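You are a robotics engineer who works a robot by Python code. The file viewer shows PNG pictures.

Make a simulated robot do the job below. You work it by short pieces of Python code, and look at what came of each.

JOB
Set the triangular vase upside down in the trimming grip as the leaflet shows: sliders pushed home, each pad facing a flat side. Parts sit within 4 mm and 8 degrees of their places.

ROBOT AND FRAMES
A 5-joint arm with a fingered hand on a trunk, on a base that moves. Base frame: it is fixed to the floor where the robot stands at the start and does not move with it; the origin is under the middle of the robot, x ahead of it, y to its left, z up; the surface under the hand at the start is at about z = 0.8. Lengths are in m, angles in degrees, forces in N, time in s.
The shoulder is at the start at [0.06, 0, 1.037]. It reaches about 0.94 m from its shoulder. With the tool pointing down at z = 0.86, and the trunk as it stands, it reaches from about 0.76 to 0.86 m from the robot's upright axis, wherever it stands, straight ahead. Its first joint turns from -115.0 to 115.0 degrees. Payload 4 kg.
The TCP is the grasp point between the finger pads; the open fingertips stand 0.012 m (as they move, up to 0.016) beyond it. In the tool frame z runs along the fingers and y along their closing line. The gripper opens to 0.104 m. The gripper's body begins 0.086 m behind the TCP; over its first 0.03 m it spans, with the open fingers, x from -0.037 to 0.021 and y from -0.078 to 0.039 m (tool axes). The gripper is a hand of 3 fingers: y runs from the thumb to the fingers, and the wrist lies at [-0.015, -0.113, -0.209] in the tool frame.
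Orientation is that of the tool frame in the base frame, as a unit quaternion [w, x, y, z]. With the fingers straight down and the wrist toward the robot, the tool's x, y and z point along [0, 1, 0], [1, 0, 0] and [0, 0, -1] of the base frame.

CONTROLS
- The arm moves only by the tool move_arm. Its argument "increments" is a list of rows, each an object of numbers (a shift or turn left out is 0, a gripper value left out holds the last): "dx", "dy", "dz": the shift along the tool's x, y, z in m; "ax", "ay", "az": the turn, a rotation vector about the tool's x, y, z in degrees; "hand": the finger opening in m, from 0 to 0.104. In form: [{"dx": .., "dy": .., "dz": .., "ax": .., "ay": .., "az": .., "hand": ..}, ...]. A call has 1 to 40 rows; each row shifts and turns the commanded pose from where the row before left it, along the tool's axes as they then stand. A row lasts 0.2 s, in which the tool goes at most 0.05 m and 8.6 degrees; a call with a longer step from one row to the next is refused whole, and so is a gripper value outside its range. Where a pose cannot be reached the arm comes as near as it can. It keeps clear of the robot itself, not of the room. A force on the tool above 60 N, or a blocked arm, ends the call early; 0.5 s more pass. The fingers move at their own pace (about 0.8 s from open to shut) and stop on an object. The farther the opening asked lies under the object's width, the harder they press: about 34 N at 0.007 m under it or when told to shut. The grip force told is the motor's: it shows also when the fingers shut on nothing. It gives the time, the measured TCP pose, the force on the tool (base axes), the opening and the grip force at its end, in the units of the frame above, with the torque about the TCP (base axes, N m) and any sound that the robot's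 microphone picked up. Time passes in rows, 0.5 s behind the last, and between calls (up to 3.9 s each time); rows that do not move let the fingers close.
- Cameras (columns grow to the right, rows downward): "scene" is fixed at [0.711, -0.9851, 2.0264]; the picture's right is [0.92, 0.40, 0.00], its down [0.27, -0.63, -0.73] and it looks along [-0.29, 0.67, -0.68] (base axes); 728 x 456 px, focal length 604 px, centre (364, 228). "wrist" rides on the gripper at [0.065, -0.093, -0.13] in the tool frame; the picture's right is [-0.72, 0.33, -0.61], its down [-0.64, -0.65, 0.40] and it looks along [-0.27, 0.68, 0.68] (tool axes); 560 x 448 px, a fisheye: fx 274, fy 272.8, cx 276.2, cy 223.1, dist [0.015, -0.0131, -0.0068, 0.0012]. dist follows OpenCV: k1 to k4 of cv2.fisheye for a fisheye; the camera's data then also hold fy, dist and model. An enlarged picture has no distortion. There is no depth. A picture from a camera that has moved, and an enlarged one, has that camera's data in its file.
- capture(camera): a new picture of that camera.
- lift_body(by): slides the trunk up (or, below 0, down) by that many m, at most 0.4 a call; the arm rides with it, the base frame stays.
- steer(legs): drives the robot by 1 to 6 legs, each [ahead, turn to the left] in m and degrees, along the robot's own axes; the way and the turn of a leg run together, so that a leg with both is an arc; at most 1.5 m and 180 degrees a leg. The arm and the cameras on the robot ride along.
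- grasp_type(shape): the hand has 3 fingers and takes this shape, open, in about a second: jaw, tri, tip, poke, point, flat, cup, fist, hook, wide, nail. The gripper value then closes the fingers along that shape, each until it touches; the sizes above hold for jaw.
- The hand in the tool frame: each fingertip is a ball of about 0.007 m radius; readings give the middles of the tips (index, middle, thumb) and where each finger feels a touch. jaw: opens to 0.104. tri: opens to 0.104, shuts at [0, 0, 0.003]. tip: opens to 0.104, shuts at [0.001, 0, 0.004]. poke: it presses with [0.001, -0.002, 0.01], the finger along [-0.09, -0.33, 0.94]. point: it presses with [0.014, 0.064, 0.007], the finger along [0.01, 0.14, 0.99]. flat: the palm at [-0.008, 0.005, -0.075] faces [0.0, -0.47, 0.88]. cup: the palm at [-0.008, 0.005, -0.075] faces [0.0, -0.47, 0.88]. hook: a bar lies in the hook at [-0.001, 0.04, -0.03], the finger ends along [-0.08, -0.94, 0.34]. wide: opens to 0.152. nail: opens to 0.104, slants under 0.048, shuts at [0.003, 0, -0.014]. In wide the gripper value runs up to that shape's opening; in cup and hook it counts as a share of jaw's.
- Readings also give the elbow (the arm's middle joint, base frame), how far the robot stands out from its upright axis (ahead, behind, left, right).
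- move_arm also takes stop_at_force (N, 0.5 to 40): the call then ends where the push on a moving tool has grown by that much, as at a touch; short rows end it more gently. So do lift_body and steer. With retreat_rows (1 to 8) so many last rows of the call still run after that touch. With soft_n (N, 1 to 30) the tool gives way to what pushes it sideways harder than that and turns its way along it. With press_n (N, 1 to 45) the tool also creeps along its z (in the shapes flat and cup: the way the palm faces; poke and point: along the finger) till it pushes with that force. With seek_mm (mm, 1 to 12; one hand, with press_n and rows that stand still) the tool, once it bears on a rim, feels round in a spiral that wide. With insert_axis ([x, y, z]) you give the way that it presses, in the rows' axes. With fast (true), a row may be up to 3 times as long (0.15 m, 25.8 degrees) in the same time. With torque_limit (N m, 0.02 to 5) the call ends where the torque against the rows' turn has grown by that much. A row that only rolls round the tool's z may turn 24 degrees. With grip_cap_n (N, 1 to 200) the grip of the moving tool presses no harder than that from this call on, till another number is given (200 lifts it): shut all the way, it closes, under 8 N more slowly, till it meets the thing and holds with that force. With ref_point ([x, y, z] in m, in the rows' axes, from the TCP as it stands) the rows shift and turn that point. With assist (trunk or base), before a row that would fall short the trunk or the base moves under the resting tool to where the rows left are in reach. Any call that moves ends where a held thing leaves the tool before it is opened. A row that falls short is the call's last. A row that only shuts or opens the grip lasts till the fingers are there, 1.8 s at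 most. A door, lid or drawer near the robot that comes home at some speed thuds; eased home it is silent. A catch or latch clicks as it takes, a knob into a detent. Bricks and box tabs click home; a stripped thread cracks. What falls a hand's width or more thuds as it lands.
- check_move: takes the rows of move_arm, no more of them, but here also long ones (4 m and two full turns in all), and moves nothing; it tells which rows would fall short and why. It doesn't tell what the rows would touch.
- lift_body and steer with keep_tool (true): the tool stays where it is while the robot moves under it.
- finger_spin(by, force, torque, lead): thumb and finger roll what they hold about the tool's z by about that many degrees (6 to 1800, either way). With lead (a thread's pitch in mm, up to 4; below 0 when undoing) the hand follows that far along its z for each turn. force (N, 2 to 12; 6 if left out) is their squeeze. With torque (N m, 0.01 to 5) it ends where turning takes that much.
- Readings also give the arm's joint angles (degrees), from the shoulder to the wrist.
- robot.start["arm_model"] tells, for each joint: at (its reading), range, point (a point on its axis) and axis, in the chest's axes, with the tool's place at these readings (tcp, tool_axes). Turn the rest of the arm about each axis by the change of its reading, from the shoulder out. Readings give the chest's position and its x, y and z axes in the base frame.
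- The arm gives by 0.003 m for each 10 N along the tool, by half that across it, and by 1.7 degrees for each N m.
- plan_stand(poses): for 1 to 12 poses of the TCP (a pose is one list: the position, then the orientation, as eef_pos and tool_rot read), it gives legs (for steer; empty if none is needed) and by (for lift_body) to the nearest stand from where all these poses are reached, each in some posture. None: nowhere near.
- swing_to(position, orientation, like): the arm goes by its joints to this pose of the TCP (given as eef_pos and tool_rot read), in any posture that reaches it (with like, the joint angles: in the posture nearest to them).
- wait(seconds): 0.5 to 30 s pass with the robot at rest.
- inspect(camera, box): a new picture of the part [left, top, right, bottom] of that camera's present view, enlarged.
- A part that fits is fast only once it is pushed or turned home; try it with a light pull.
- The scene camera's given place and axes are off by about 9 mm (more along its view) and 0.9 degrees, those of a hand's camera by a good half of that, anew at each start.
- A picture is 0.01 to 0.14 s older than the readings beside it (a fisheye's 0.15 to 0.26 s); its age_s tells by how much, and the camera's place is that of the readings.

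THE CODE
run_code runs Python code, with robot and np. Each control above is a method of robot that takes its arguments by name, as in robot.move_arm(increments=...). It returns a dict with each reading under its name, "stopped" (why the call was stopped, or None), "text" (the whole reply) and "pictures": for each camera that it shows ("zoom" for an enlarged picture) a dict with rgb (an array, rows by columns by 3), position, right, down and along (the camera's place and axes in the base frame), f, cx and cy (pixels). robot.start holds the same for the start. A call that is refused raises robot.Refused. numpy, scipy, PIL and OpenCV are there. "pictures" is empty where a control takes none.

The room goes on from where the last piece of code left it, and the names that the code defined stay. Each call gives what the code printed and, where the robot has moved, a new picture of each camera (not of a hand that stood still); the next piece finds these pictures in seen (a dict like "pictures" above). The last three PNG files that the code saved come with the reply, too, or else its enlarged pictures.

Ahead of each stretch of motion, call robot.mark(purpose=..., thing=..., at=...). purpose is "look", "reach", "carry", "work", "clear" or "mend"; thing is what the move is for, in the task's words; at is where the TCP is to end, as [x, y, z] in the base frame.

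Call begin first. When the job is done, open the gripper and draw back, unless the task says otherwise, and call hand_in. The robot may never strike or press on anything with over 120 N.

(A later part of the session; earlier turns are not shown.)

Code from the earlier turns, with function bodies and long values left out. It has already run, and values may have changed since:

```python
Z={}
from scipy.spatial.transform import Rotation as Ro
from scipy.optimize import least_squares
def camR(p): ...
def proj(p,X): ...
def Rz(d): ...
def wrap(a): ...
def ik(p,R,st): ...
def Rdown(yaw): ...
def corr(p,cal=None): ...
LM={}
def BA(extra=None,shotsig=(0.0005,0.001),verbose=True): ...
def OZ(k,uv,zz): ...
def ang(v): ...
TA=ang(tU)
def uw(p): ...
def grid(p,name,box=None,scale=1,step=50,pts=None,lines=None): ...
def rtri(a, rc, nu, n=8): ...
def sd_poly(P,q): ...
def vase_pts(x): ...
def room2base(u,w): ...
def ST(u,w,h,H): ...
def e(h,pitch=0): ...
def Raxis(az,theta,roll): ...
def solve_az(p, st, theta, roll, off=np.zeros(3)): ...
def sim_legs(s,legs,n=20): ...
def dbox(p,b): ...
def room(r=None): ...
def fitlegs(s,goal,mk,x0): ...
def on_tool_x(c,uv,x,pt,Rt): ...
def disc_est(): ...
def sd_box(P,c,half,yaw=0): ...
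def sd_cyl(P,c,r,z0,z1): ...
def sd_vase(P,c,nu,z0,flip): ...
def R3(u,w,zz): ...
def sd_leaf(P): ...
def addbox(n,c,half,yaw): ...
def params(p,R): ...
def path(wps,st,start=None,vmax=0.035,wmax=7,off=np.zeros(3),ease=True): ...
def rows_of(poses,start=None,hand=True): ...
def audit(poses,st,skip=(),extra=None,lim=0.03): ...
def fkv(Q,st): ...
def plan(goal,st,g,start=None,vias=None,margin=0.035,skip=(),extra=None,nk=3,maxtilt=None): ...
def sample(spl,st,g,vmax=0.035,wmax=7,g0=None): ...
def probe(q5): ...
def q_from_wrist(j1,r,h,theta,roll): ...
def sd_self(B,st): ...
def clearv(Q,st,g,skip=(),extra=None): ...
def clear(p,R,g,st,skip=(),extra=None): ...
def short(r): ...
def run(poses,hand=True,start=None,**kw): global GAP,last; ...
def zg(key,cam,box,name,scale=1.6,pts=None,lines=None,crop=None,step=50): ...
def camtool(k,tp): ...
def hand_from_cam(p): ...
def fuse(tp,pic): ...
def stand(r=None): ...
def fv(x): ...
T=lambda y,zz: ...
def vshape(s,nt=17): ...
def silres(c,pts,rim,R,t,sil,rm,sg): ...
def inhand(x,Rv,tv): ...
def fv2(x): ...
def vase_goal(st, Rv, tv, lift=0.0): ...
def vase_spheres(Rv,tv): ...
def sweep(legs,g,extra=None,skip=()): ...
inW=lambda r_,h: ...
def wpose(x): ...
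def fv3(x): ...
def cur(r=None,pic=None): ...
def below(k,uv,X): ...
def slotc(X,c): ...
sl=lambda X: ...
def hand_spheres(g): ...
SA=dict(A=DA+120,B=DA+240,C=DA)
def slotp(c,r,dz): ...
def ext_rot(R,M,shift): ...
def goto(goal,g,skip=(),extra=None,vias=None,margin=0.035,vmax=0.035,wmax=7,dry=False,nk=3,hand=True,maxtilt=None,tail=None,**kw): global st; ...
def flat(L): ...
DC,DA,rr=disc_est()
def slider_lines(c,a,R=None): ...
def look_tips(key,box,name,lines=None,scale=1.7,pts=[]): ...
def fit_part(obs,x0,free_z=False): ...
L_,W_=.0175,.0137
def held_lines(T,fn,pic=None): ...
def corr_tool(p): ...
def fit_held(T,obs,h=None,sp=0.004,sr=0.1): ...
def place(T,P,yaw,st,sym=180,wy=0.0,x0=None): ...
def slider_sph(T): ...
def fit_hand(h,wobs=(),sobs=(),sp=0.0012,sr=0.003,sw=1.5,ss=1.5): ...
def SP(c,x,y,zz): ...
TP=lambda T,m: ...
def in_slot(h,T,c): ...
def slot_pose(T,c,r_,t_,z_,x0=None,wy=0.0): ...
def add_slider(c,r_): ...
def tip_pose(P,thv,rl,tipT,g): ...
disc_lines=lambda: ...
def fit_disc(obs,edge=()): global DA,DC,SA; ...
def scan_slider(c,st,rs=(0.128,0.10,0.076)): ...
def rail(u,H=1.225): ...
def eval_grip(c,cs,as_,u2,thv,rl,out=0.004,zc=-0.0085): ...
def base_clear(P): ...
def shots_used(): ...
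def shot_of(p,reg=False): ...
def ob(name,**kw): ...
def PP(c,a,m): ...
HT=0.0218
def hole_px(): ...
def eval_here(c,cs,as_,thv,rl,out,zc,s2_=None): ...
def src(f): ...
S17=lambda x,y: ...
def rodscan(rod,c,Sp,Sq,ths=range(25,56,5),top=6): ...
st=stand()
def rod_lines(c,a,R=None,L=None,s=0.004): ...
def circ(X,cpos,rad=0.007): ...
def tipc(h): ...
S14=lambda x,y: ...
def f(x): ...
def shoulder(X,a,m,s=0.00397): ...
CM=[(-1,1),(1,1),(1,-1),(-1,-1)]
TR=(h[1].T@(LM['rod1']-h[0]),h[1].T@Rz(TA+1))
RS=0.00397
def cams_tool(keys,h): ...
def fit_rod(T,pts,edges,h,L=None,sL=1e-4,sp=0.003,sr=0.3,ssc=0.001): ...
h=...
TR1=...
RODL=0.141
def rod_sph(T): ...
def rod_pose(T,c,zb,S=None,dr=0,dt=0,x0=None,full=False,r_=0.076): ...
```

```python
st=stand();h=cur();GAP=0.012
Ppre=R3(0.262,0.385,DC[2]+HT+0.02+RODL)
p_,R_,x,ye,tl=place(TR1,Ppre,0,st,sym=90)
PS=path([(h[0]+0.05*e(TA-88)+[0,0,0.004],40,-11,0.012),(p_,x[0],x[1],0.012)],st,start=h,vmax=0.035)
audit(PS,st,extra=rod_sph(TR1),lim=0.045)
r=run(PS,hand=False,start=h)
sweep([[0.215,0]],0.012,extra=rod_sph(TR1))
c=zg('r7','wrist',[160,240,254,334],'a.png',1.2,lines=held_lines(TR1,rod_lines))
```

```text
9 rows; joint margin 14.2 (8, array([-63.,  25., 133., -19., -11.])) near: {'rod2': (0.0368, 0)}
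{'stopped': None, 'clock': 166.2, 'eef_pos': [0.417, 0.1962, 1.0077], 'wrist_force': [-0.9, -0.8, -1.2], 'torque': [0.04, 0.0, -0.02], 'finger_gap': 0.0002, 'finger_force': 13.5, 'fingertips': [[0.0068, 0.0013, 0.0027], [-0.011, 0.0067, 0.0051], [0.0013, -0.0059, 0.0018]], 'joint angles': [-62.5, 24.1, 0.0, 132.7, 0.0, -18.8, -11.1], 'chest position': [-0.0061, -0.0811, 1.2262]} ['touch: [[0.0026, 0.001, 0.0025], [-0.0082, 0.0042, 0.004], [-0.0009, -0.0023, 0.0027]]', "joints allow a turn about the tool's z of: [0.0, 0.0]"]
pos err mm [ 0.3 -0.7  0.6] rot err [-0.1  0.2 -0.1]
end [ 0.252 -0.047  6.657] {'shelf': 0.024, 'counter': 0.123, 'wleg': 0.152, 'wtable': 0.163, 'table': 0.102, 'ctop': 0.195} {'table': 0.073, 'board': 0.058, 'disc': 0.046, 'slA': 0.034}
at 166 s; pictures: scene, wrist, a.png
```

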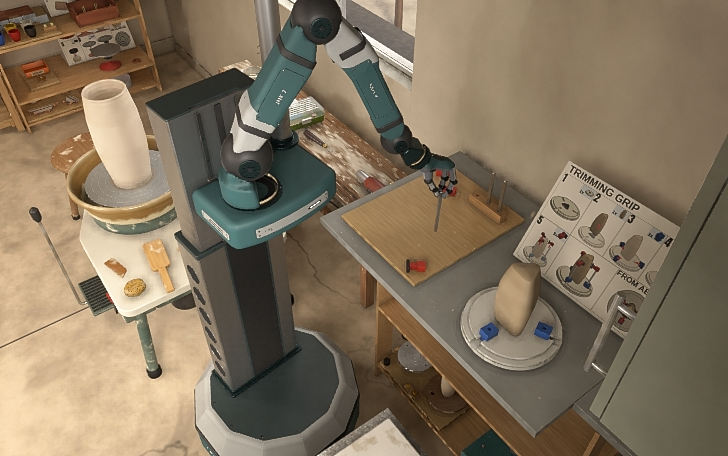

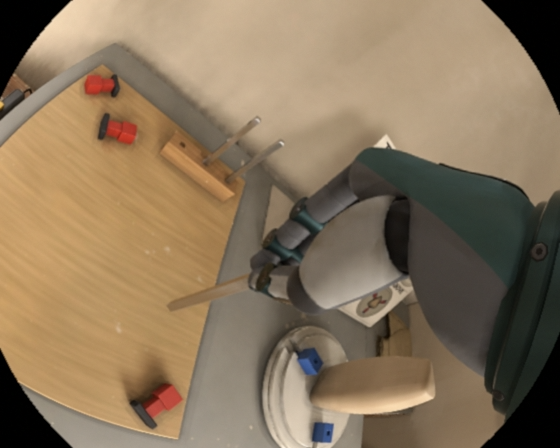

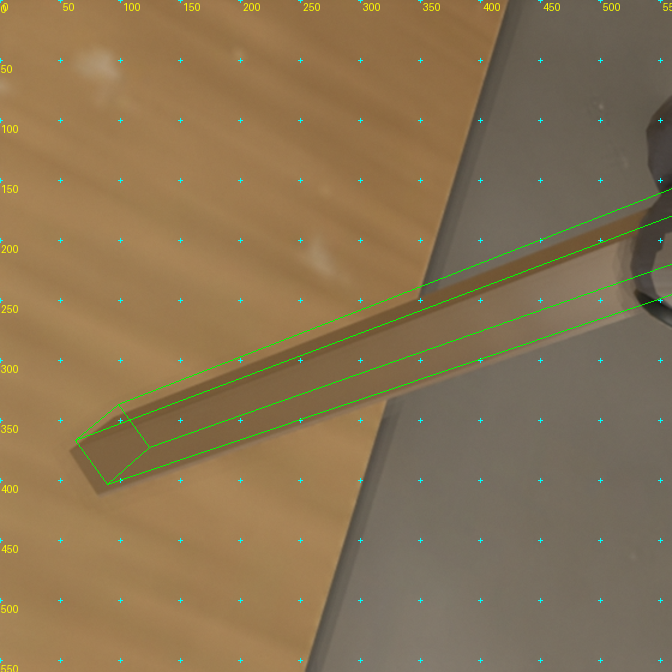

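```python
r=robot.move_arm(increments=[dict(dx=0.0)],grip_cap_n=8);last=r;short(r)
c=zg('r7','wrist',[160,240,254,334],'a.png',1.7,lines=held_lines(TR1,rod_lines))
h=cur();X=h[0]+h[1]@(TR1[0]+TR1[1]@[0,0,-0.065]);uv=proj(corr(robot.capture(camera='scene')['pictures']['scene']),X[None])[0];print(uv)
c=zg('r7s','scene',[int(uv[0]-48),int(uv[1]-30),int(uv[0]+48),int(uv[1]+30)],'b.png',1.4,lines=tipc(h))
```

```text
{'stopped': None, 'clock': 166.9, 'eef_pos': [0.417, 0.1964, 1.008], 'wrist_force': [0.4, -0.6, -0.1], 'torque': [-0.02, -0.03, -0.01], 'finger_gap': 0.0006, 'finger_force': 8.6, 'fingertips': [[0.0068, 0.0013, 0.0027], [-0.011, 0.0067, 0.0051], [0.0006, -0.0082, 0.0025]], 'joint angles': [-62.6, 24.1, 0.0, 132.7, 0.0, -18.8, -11.1], 'chest position': [-0.006, -0.0811, 1.2262]} ['mean force: [0.07, -0.11, -0.94]', 'touch: [[0.001, 0.0004, 0.0029], [-0.0083, 0.004, 0.0039], [-0.002, -0.0035, 0.0025]]', "joints allow a turn about the tool's z of: [0.0, 0.0]"]
[439.0826 209.733 ]
at 167 s; pictures: scene, wrist, a.png, b.png
```

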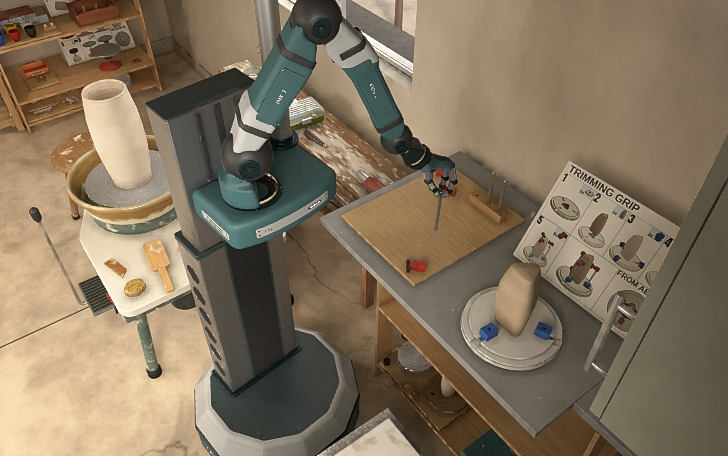

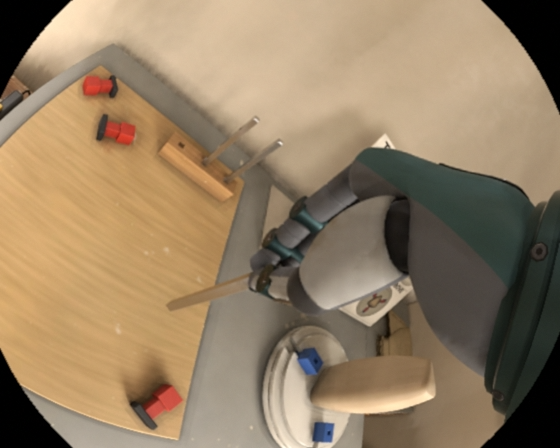

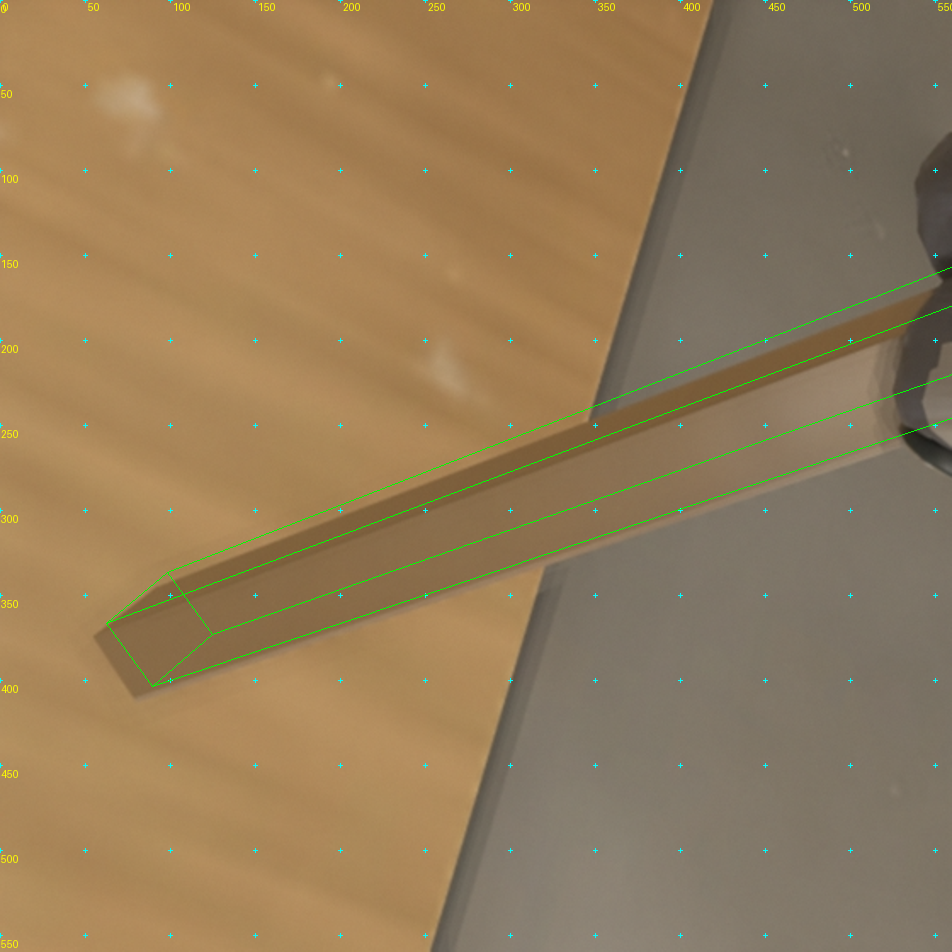

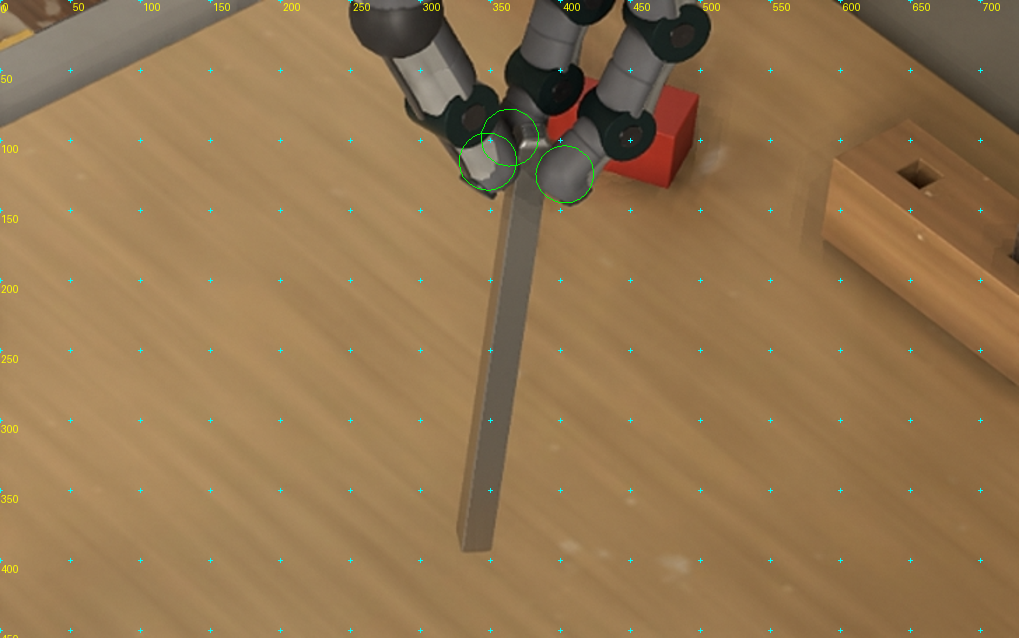

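```python
TR2=fit_rod(TR1,[('r7',(-1,-1,'b'),S17(93,635)),('r7',(1,-1,'b'),S17(135,698)),('r7',(-1,1,'b'),S17(155,587)),
  ('r7s',(-1,-1,'b'),S14(456,531)),('r7s',(1,-1,'b'),S14(462,553)),('r7s',(1,1,'b'),S14(491,551)),('r7s',(1,-1,'t'),S14(520,150))],
  [('r7',(-1,-1),S17(880,345)),('r7',(1,-1),S17(890,448)),('r7',(-1,1),S17(920,293)),('r7',(-1,1),S17(588,421)),('r7',(1,-1),S17(545,566)),
   ('r7s',(-1,-1),S14(501,220)),('r7s',(1,-1),S14(510,220)),('r7s',(1,1),S14(540,220))],h,sL=0.002)
print(TR[0],TR1[0],TR2[0])
for b in (0.19,0.215,0.24):
    S=ST(*sim_legs(room(),[[b,0]],2)[-1],1.225);print(b,rod_pose(TR2,'A',-0.02,S,full=True)[2:])
```

```text
shift mm [-0.6 -0.8  1. ] sd [0.36 0.49 1.2  0.22 0.17 1.06 0.96 0.48 0.91 0.79] res [-0. -0.  1.  1. -0. -1. -0.  0. -0. -0.  0.  0. -0. -0. -1.  2.  0. -0. -1. -0. -0.  1.] scene off [ 0.1 -0.  -0.1] L 0.14
room yaw -30.4 tilt [1.12 0.22]
[-0.004  -0.001  -0.0051] [-0.0041  0.003  -0.0054] [-0.0046  0.0022 -0.0044]
0.19 (array([ 42.8799, -11.8578]), np.float64(-3.6963902980129717), np.float64(0.0012111882828342525))
0.215 (array([ 42.8799, -11.8578]), np.float64(-1.3099359609840064), np.float64(0.0012111873800889224))
0.24 (array([ 42.8799, -11.8578]), np.float64(1.2135816695970902), np.float64(0.0012111979120759068))
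at 167 s; pictures: none, as the robot has not moved
```

```python
r=robot.steer(legs=[[0.225,0]]);last=r;short(r);st=stand();print(room());h=cur()
def sbox(X,w=48):
    uv=proj(corr(robot.capture(camera='scene')['pictures']['scene']),np.array(X)[None])[0];hh_=w*456/728;return [int(uv[0]-w),int(uv[1]-hh_),int(uv[0]+w),int(uv[1]+hh_)]
def hole_lines(c,r_=0.076): return slider_lines(SP(c,r_,0,HT),SA[c])[:3:2]
c=zg('r8','wrist',[150,235,270,355],'a.png',1.7,lines=held_lines(TR2,rod_lines)+hole_lines('A'))
c=zg('r8s','scene',sbox(h[0]+h[1]@TP(TR2,(0,0,-0.065)),56),'b.png',1.4,lines=rod_lines(h[0]+h[1]@TR2[0],0,h[1]@TR2[1])+hole_lines('A'))
print(rod_pose(TR2,'A',0.01,full=True)[2:],slotc(h[0]+h[1]@TP(TR2,(0,0,-RODL)),'A'))
```

```text
{'stopped': None, 'clock': 169.0, 'eef_pos': [0.6216, 0.1057, 1.0087], 'wrist_force': [-0.2, 0.6, -0.8], 'torque': [0.0, -0.01, -0.01], 'finger_gap': 0.001, 'finger_force': 7.5, 'fingertips': [[0.0056, 0.0029, 0.0029], [-0.0115, 0.0073, 0.0043], [0.0006, -0.0082, 0.0025]], 'joint angles': [-62.6, 24.1, 0.0, 132.7, 0.0, -18.8, -11.1], 'chest position': [0.1971, -0.173, 1.2268]} ['touch: [[0.0007, 0.0007, 0.0029], [-0.0076, 0.003, 0.0037], [-0.0014, -0.003, 0.0034]]']
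(np.float64(0.259), np.float64(-0.047), np.float64(6.613182969008765))
(array([ 42.8799, -11.8578]), np.float64(-0.5068669323606514), np.float64(0.001211198212988475)) [116.6  14.9  42. ]
at 169 s; pictures: scene, wrist, a.png, b.png
```

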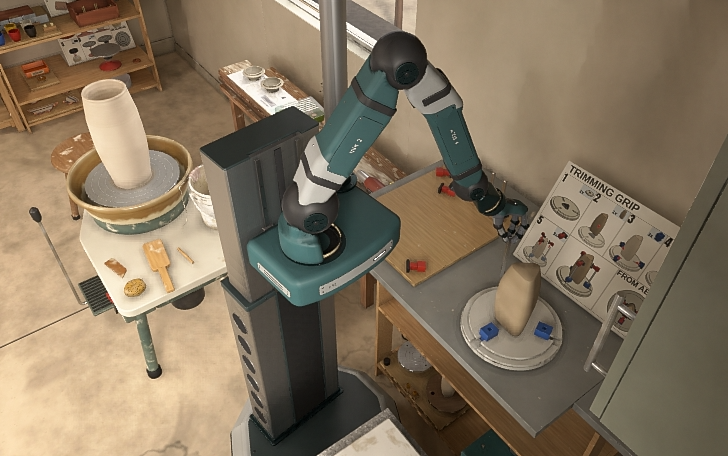

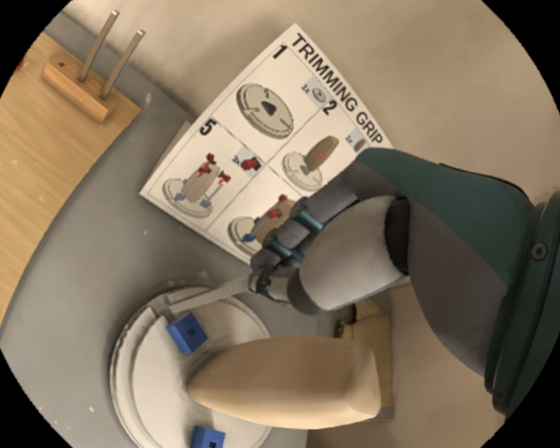

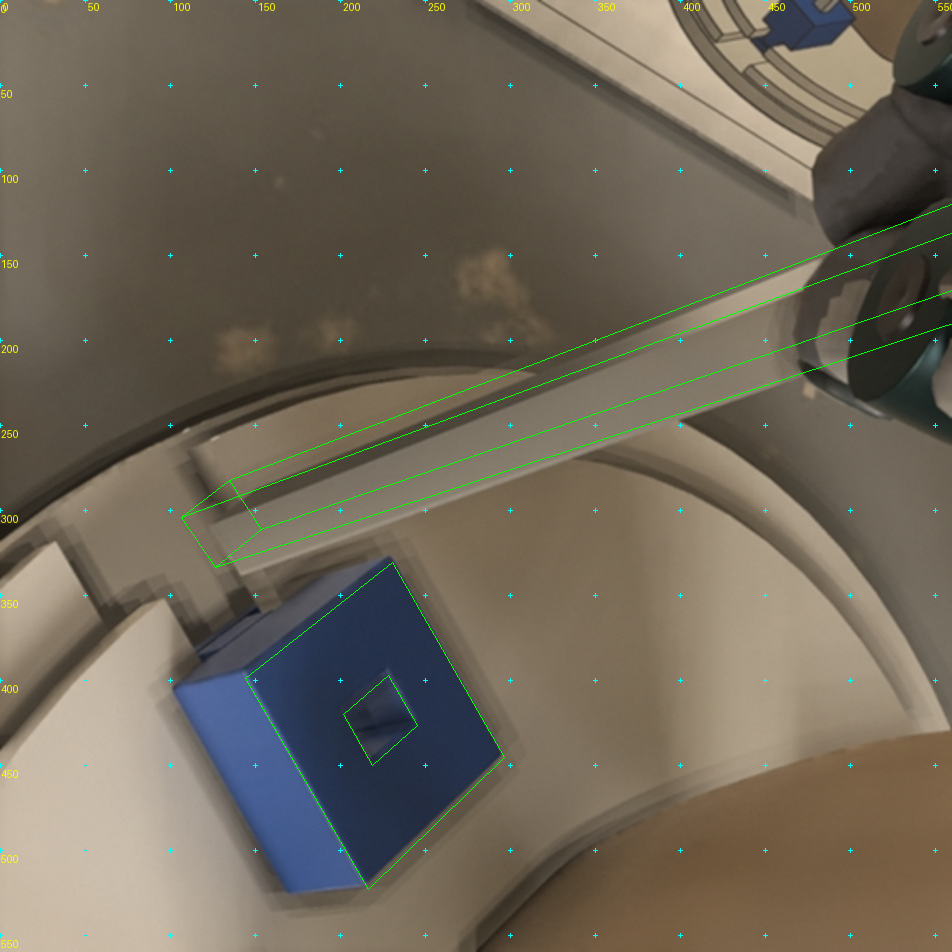

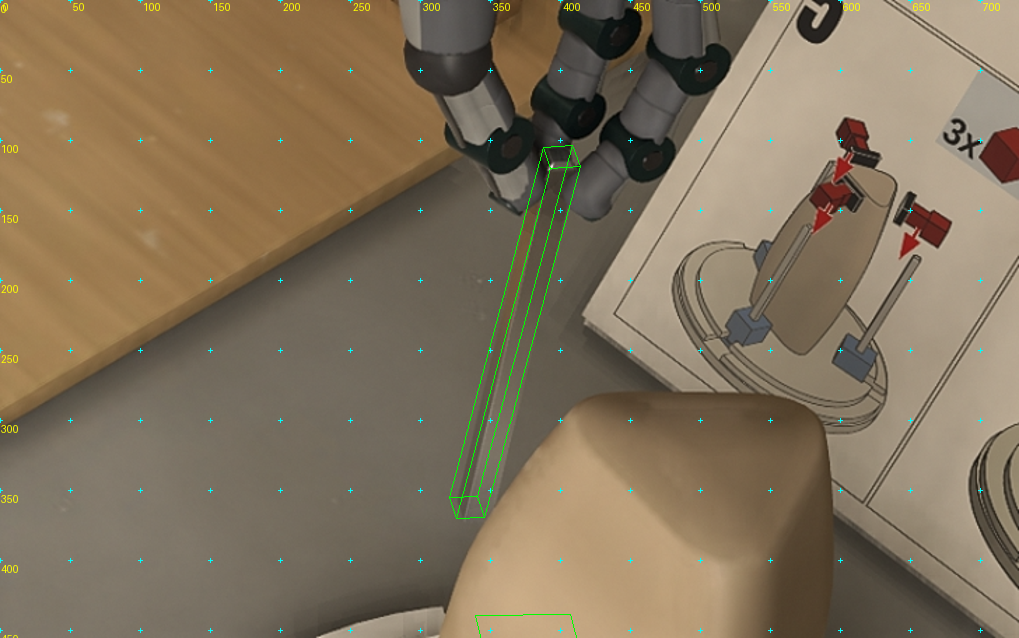

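```python
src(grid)
def zc(key,cam,box,name,scale=1.6,pts=None,lines=None,step=50,lo=1,hi=99):
    r=robot.inspect(camera=cam,box=box);Z[key]=r['pictures']['zoom'];c=corr(Z[key]);q=dict(Z[key]);im=q['rgb'].astype(float)
    a,b=np.percentile(im,lo),np.percentile(im,hi);q['rgb']=(np.clip((im-a)/(b-a),0,1)**0.85*255).astype(np.uint8)
    grid(q,name,None,scale,step,pts=None if pts is None else proj(c,np.array(pts)),lines=None if lines is None else [proj(c,np.array(L)) for L in lines]);return c
c=zc('r9','wrist',[160,280,230,350],'a.png',1.7)
c=zc('r9s','scene',sbox(h[0]+h[1]@TP(TR2,(0,0,-0.11)),28),'b.png',1.4)
c=zc('r8s','scene',sbox(h[0]+h[1]@TP(TR2,(0,0,-0.065)),48),'c.png',1.4)
```

```text
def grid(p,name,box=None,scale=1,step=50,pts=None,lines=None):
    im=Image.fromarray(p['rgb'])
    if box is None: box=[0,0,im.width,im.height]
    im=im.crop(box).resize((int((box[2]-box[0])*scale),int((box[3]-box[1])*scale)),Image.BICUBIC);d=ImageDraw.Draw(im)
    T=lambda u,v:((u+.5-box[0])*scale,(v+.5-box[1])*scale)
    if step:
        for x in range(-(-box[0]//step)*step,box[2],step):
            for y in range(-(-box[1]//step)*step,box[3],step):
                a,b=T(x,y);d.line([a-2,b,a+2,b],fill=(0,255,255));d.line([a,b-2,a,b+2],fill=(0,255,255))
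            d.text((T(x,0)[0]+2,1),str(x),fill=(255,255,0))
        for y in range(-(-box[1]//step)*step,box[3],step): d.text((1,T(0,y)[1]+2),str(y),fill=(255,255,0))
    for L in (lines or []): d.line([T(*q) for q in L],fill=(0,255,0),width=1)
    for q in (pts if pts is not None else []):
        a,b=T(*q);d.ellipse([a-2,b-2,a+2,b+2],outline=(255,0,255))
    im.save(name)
at 169 s; pictures: a.png, b.png, c.png
```

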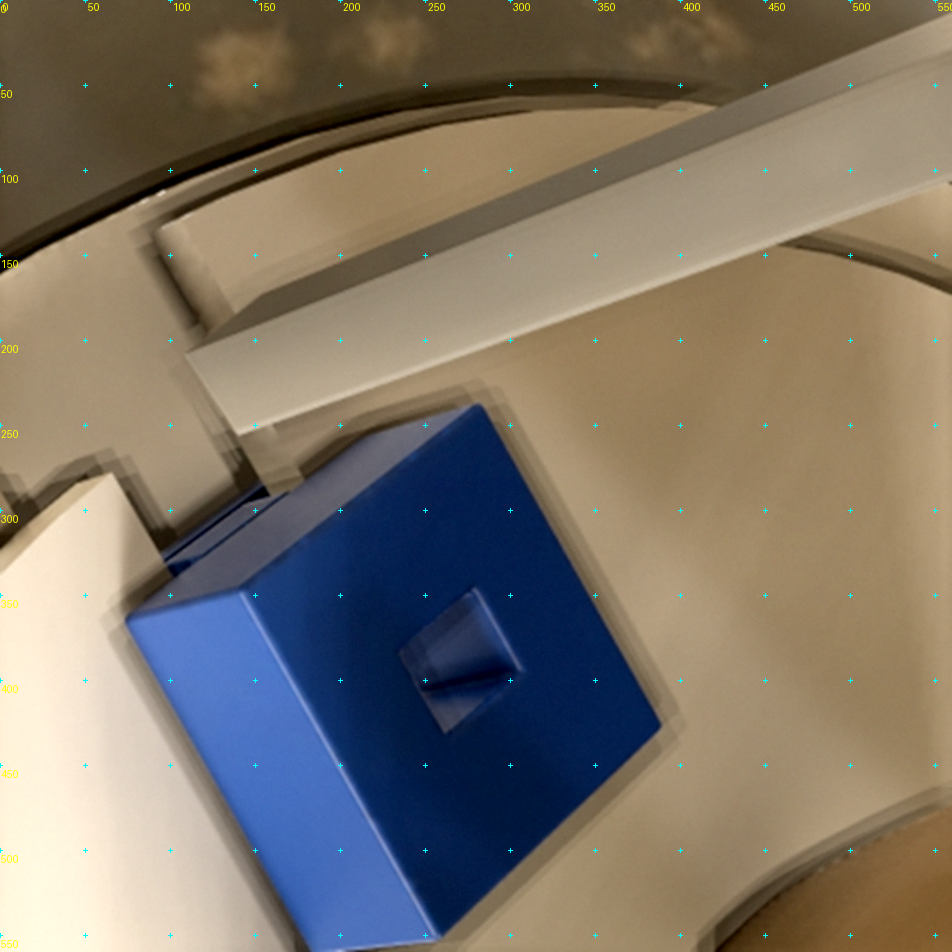

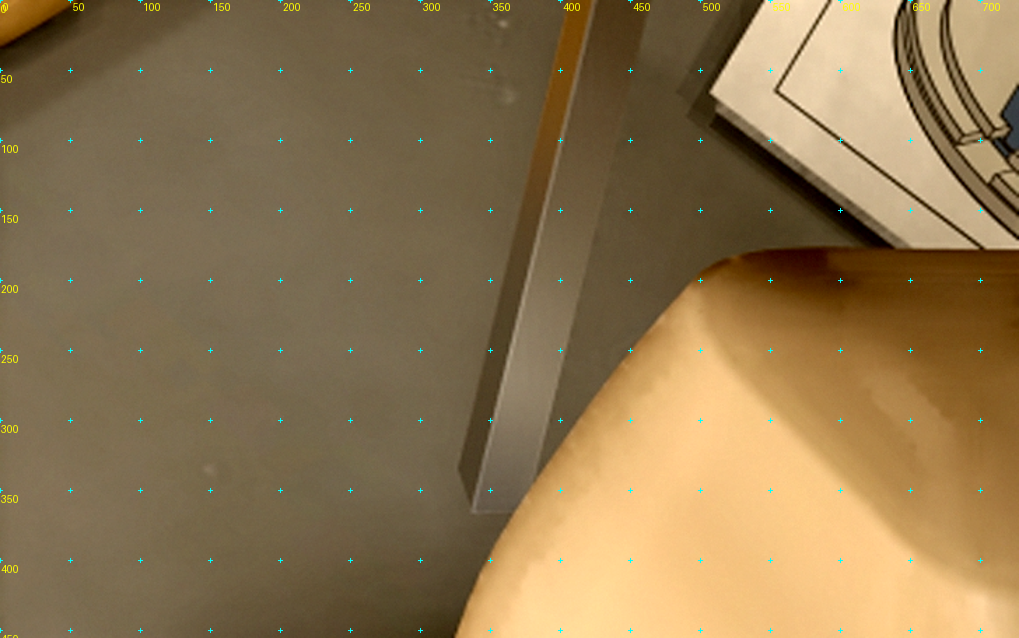

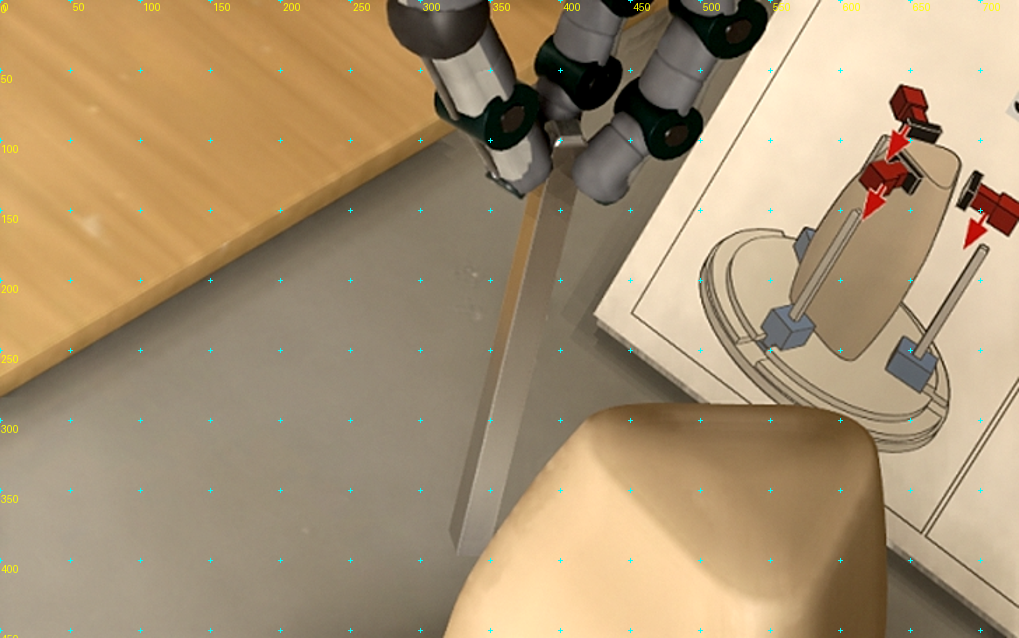

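```python
SLC=[(L_,W_),(L_,-W_),(-L_,-W_),(-L_,W_)]
def sl_obs(key,c,uvs,hole=None,S=S17):
    o=[(key,SP(c,0.076+m[0],m[1],HT),S(*uv)) for m,uv in zip(SLC,uvs) if uv is not None]
    if hole: o+=[(key,SP(c,0.076,0,HT),S(*hole))]*2
    return o
h=fit_hand(cur(),sl_obs('r9','A',[(242,591),(482,405),(662,726),(441,939)],(461,661)),sw=2.5)
TR3=fit_rod(TR2,[('r9',(-1,-1,'b'),S17(187,355)),('r9',(1,-1,'b'),S17(237,433)),('r9',(-1,1,'b'),S17(257,295)),
  ('r9s',(-1,-1,'b'),S14(458,467)),('r9s',(1,-1,'b'),S14(473,513)),('r8s',(1,-1,'t'),S14(555,148))],
  [('r9',(-1,1),S17(720,105)),('r9',(-1,1),S17(945,15)),('r9',(1,-1),S17(780,243)),('r9',(1,-1),S17(950,181)),('r8',(-1,-1),S17(800,290)),('r8',(1,-1),S17(805,378)),
   ('r9s',(-1,-1),S14(564,0)),('r9s',(1,-1),S14(592,0)),('r9s',(1,1),S14(537,475))],h,sL=0.001,sp=0.0015)
print(TR3[0],'foot',TP(TR2,(0,0,-RODL))*1000,TP(TR3,(0,0,-RODL))*1000)
print(rod_pose(TR3,'A',0.01,full=True)[2:])
```

```text
hand corr mm [-0.3 -1.1 -0.5] deg [-0.05  0.02  0.03] res [-0.  2. -1.  1.  0. -2. -0. -1.  0.  0.  0.  0.]
shift mm [ 0.5 -0.7 -0. ] sd [0.32 0.43 1.04 0.2  0.14 0.98 0.88 0.53 0.98 0.78] res [-2. -0.  1.  1.  1. -1.  0.  2. -0. -1. -2. -1.  0. -1. -0.  1.  2. -2.  2. -0. -1.] scene off [ 0.2  0.7 -0.5] L 0.1403
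room yaw -30.2 tilt [-0.3   0.96]
[-0.0041  0.0015 -0.0044] foot [ 15.1026 -10.6156 134.6575] [ 11.9516 -10.1514 135.2188]
(array([42.1863, -9.7469]), np.float64(-1.8660666303046298), np.float64(0.0012111979120759068))
at 169 s; pictures: none, as the robot has not moved
```

```python
p_,R_,x,ye,tl=rod_pose(TR3,'A',0.005,full=True);GAP=0.012
PS=path([(p_+[0,0,0.008]+0.008*e(SA['A']),x[0],x[1],0.012),(p_,x[0],x[1],0.012)],st,start=h,vmax=0.012)
audit(PS,st,extra=rod_sph(TR3))
r=run(PS,hand=False,start=h)
h=cur()
c=zc('r10','wrist',[140,270,220,350],'a.png',1.7)
c=zg('r10o','wrist',[150,235,270,355],'b.png',1.7,lines=held_lines(TR3,rod_lines)+hole_lines('A'))
c=zc('r10s','scene',sbox(h[0]+h[1]@TP(TR3,(0,0,-0.03)),40),'c.png',1.4,lines=rod_lines(h[0]+h[1]@TR3[0],0,h[1]@TR3[1]))
```

```text
6 rows; joint margin 14.8 (0, array([-62.,  25., 132., -19., -11.])) near: {'disc': (0.0264, 5), 'slA': (0.0046, 5)}
{'stopped': None, 'clock': 170.5, 'eef_pos': [0.6505, 0.0757, 0.9934], 'wrist_force': [-0.5, 0.3, -0.6], 'torque': [-0.01, -0.03, 0.01], 'finger_gap': 0.001, 'finger_force': 7.8, 'fingertips': [[0.0056, 0.0029, 0.0029], [-0.0115, 0.0073, 0.0043], [0.0006, -0.0082, 0.0025]], 'joint angles': [-57.6, 27.2, 0.0, 131.8, 0.0, -21.5, -9.7], 'chest position': [0.1974, -0.1732, 1.2268]} ['touch: [[0.0015, 0.0009, 0.0031], [-0.0078, 0.0033, 0.0042], [-0.0009, -0.0025, 0.0033]]', "joints allow a turn about the tool's z of: [0.0, 0.0]"]
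pos err mm [-0.1  0.9  0.2] rot err [ 0.21 -0.19  0.16]
at 171 s; pictures: scene, wrist, a.png, b.png, c.png
```

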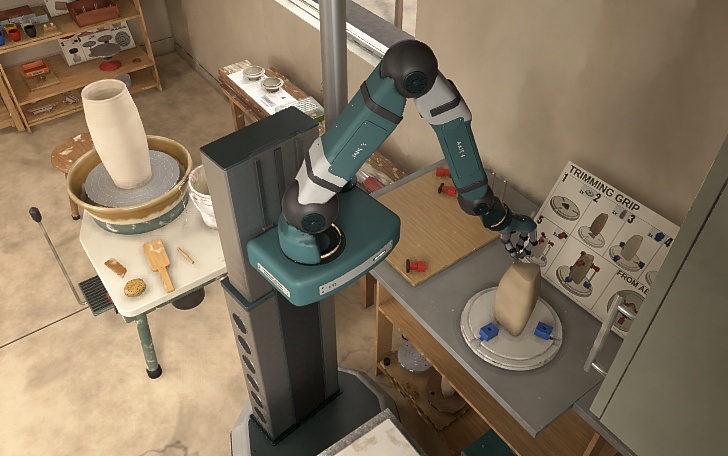

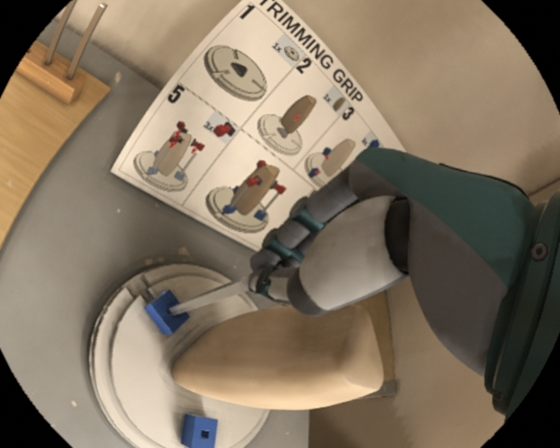

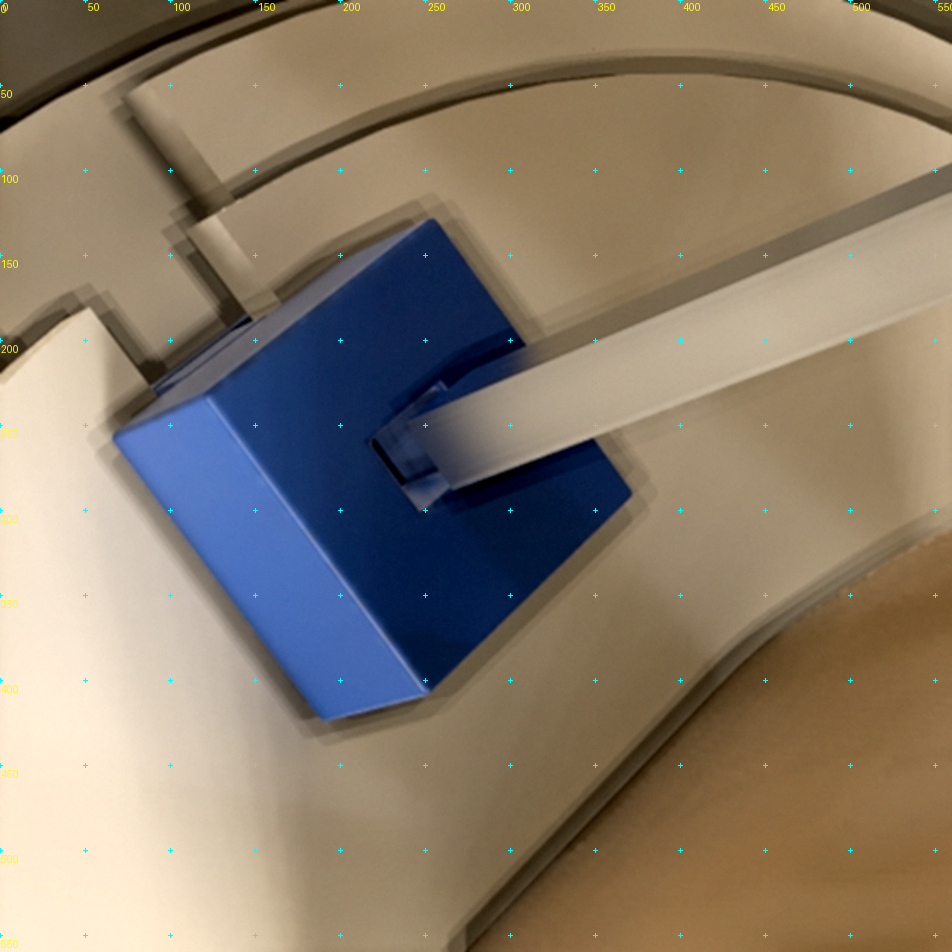

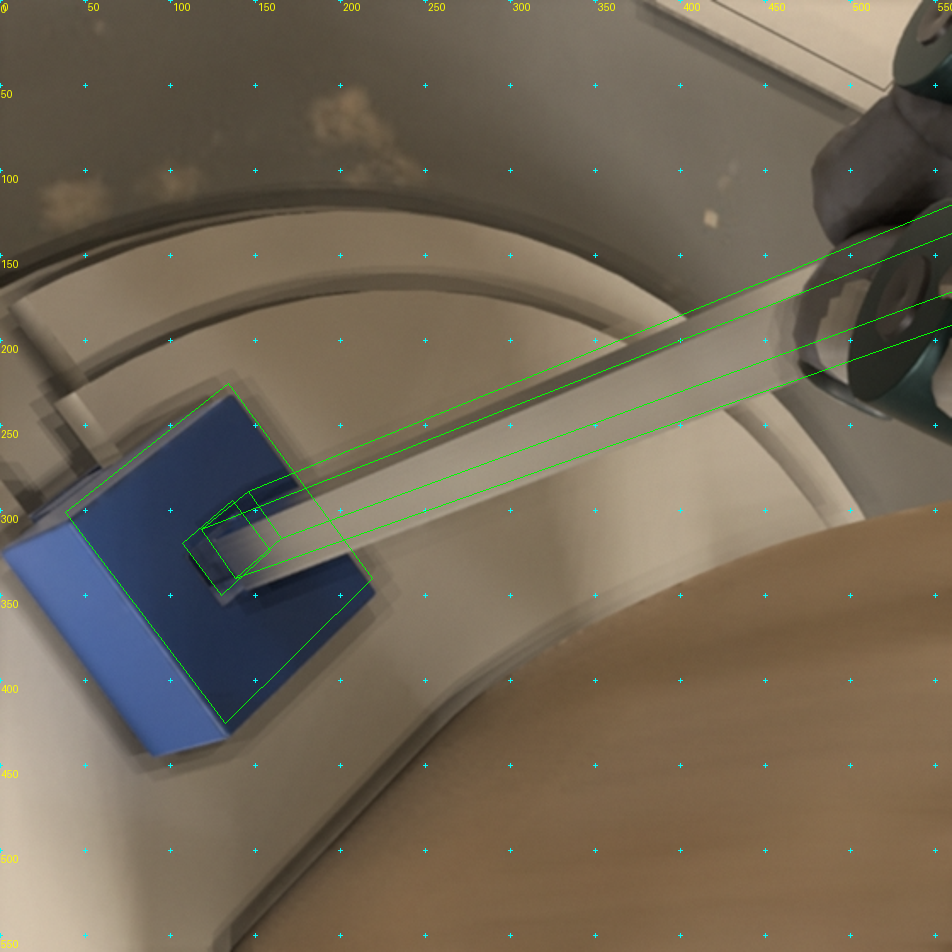

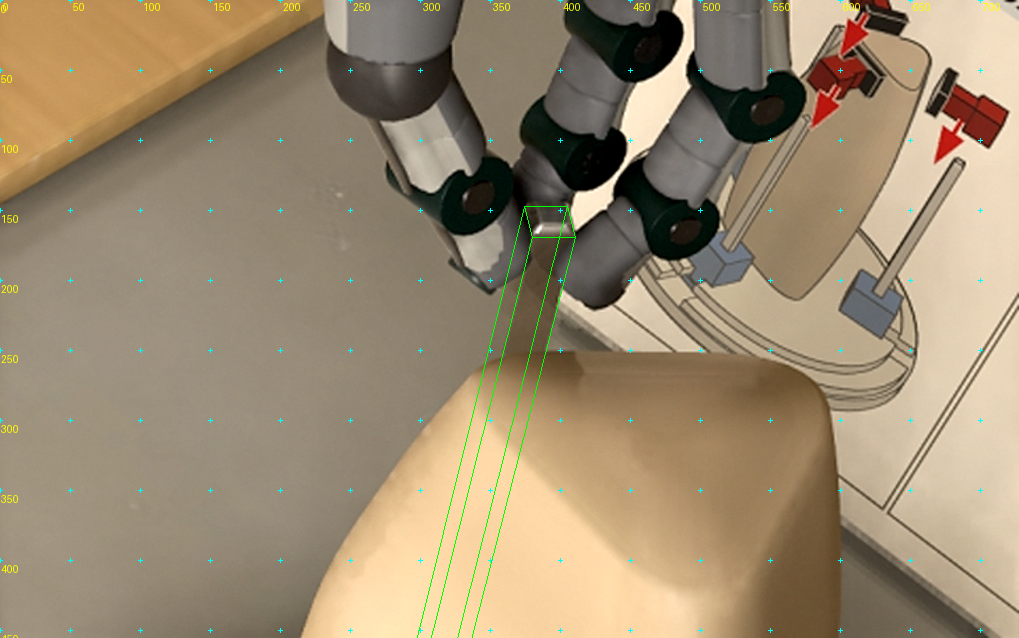

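```python
def vrows(R,dz,n,extra=np.zeros(3)):
    d=R.T@((np.array([0,0,dz])+extra)/n);return [dict(dx=float(d[0]),dy=float(d[1]),dz=float(d[2])) for i in range(n)]
h0=cur();robot.mark(purpose='work',thing='square rod',at=[float(x) for x in h0[0]-[0,0,0.027]])
r=robot.move_arm(increments=vrows(h0[1],-0.036,12),stop_at_force=3);last=r;short(r)
h=cur();print('went',((h[0]-h0[0])*1000).round(1))
c=zc('r11','wrist',[150,235,270,355],'a.png',1.7,lines=hole_lines('A'))
c=zc('r11s','scene',sbox(h[0]+h[1]@TP(TR3,(0,0,-0.01)),40),'c.png',1.4)
```

```text
{'stopped': "stopped in row 10: the force on the tool changed by as much as was asked; the commanded pose now lies on the row's line, as far along as the tool got", 'clock': 172.9, 'eef_pos': [0.6512, 0.0742, 0.9706], 'wrist_force': [0.2, 0.2, 0.1], 'torque': [0.03, 0.02, -0.01], 'finger_gap': 0.0016, 'finger_force': 7.9, 'fingertips': [[0.0056, 0.0029, 0.0029], [-0.0115, 0.0073, 0.0043], [0.0006, -0.0082, 0.0025]], 'joint angles': [-57.5, 31.2, 0.0, 131.2, 0.0, -25.0, -9.8], 'chest position': [0.1972, -0.1733, 1.2268]} ['touch: [[0.0006, 0.0005, 0.0035], [-0.0079, 0.003, 0.0041], [-0.0009, -0.0035, 0.0029]]', "joints allow a turn about the tool's z of: [0.0, 0.0]", "stopped in row 10: the force on the tool changed by as much as was asked; the commanded pose now lies on the row's line, as far along as the tool got"]
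went [  1.   -0.9 -23.1]
at 173 s; pictures: scene, wrist, a.png, c.png
```

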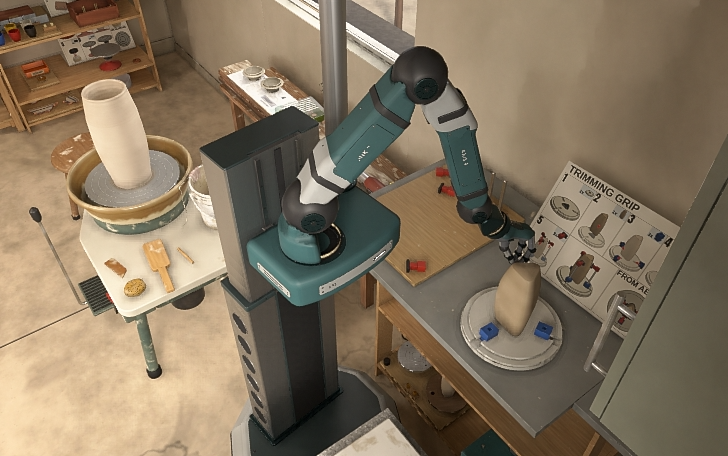

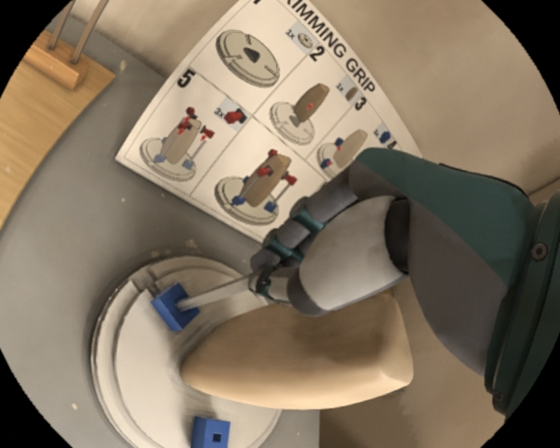

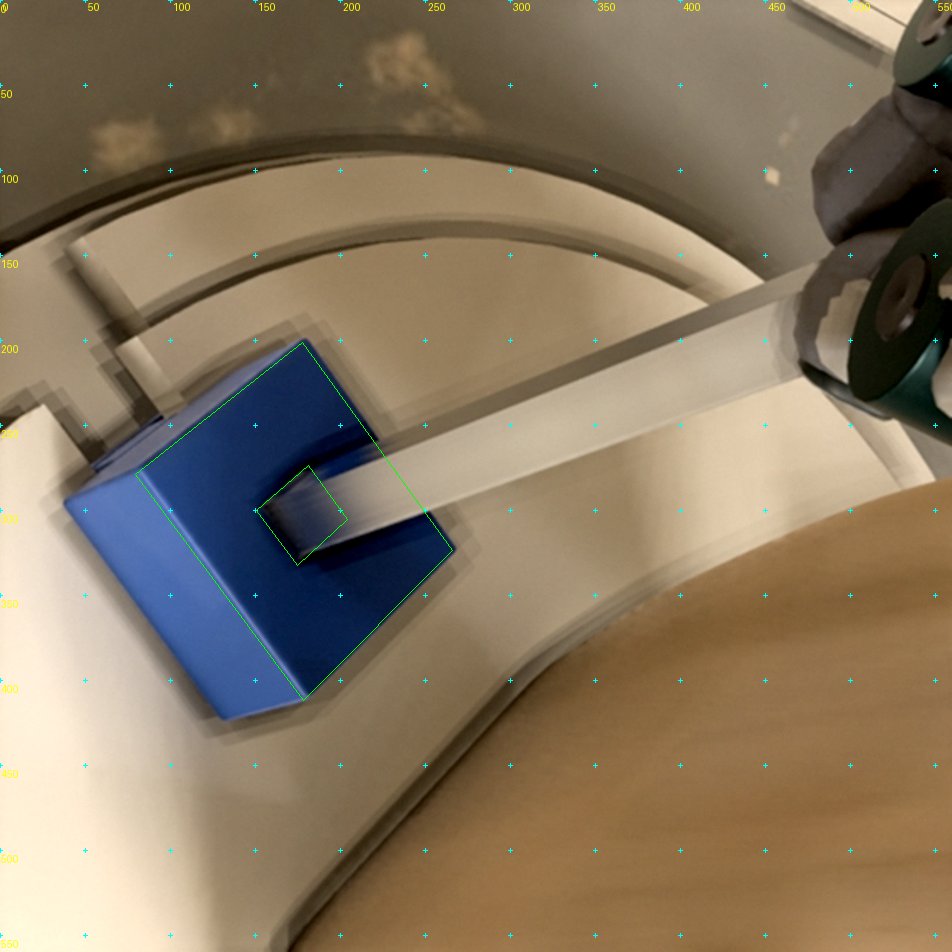

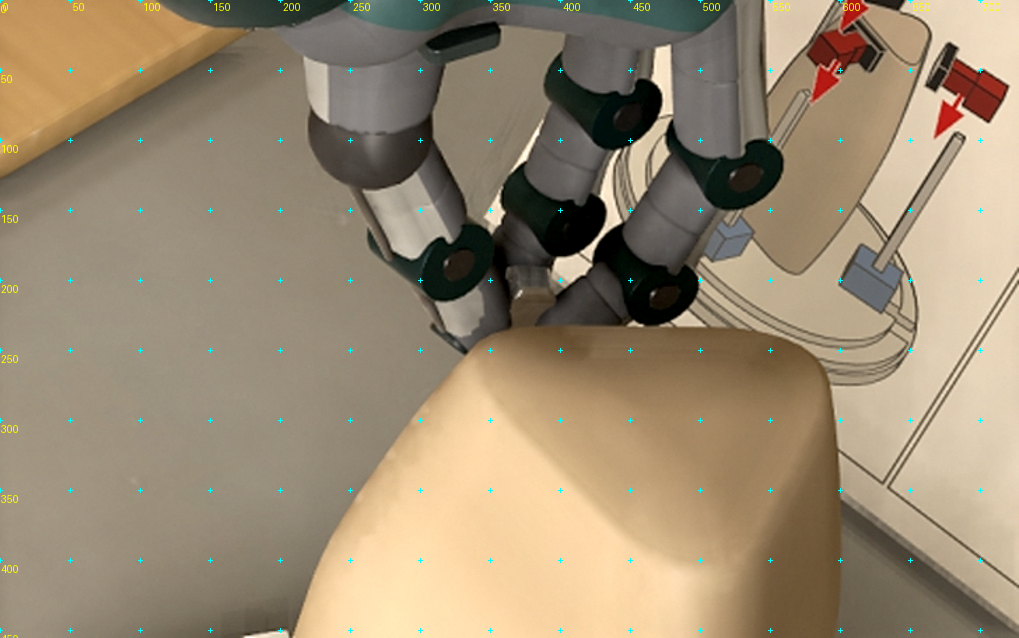

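```python
def sq(c,zz,s=0.0045): return np.array([SP(c,0.076+a*s,b*s,HT+zz) for a,b in [(-1,-1),(1,-1),(1,1),(-1,1),(-1,-1)]])
c=zc('d1','wrist',[197,417,228,448],'a.png',1.2,hi=80,lo=0.1)
c=zc('d1','wrist',[197,417,228,448],'b.png',1.2,hi=80,lo=0.1,lines=[sq('B',0),sq('B',-0.018)])
print(np.degrees(np.arccos((c['position']-SP('B',0.076,0,HT))[2]/np.linalg.norm(c['position']-SP('B',0.076,0,HT)))))
```

```text
36.52877615928784
at 173 s; pictures: a.png, b.png
```

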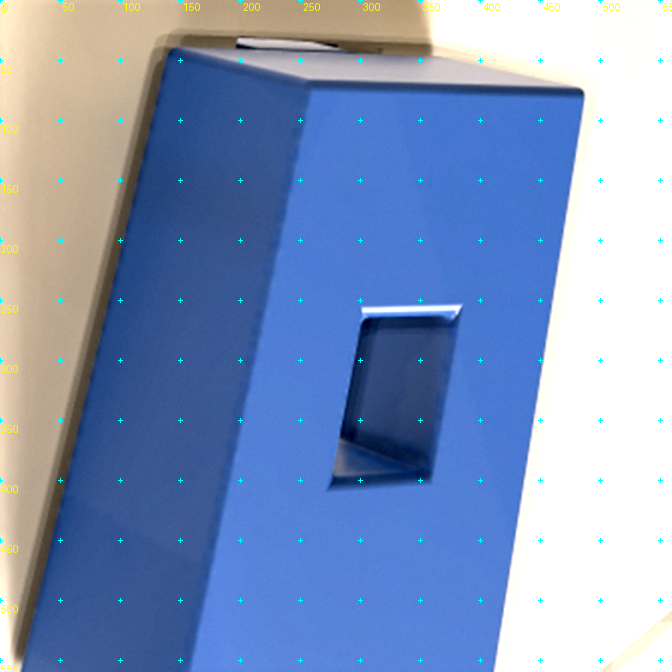

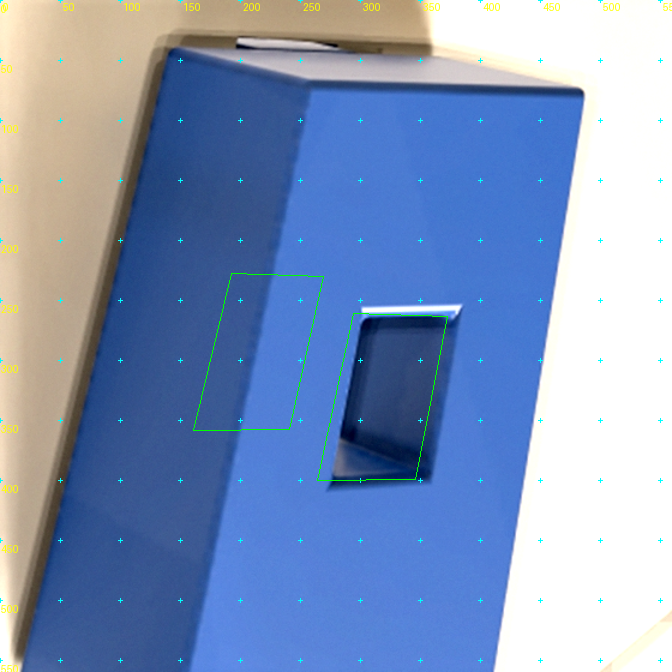

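```python
h0=cur()
r=robot.move_arm(increments=vrows(h0[1],-0.006,6),stop_at_force=6);last=r;short(r)
h=cur();print('went',((h[0]-h0[0])*1000).round(1))
c=zc('r12s','scene',Z['r11s'].get('box',sbox(h0[0]+h0[1]@TP(TR3,(0,0,-0.01)),40)),'c.png',1.4)
```

```text
{'stopped': "stopped in row 5: the force on the tool changed by as much as was asked; the commanded pose now lies on the row's line, as far along as the tool got", 'clock': 174.4, 'eef_pos': [0.6501, 0.0747, 0.97], 'wrist_force': [0.1, 0.1, 1.4], 'torque': [-0.03, -0.03, 0.0], 'finger_gap': 0.0017, 'finger_force': 7.8, 'fingertips': [[0.0056, 0.0029, 0.0029], [-0.0115, 0.0073, 0.0043], [0.0006, -0.0082, 0.0025]], 'joint angles': [-57.5, 31.2, 0.0, 131.3, 0.0, -25.1, -9.8], 'chest position': [0.1972, -0.1733, 1.2268]} ['touch: [[0.0008, 0.0012, 0.0021], [-0.0078, 0.0035, 0.0036], [-0.0017, -0.0022, 0.0028]]', "joints allow a turn about the tool's z of: [0.0, 0.0]", "stopped in row 5: the force on the tool changed by as much as was asked; the commanded pose now lies on the row's line, as far along as the tool got"]
went [-1.   0.2 -0.5]
at 174 s; pictures: scene, wrist, c.png
```

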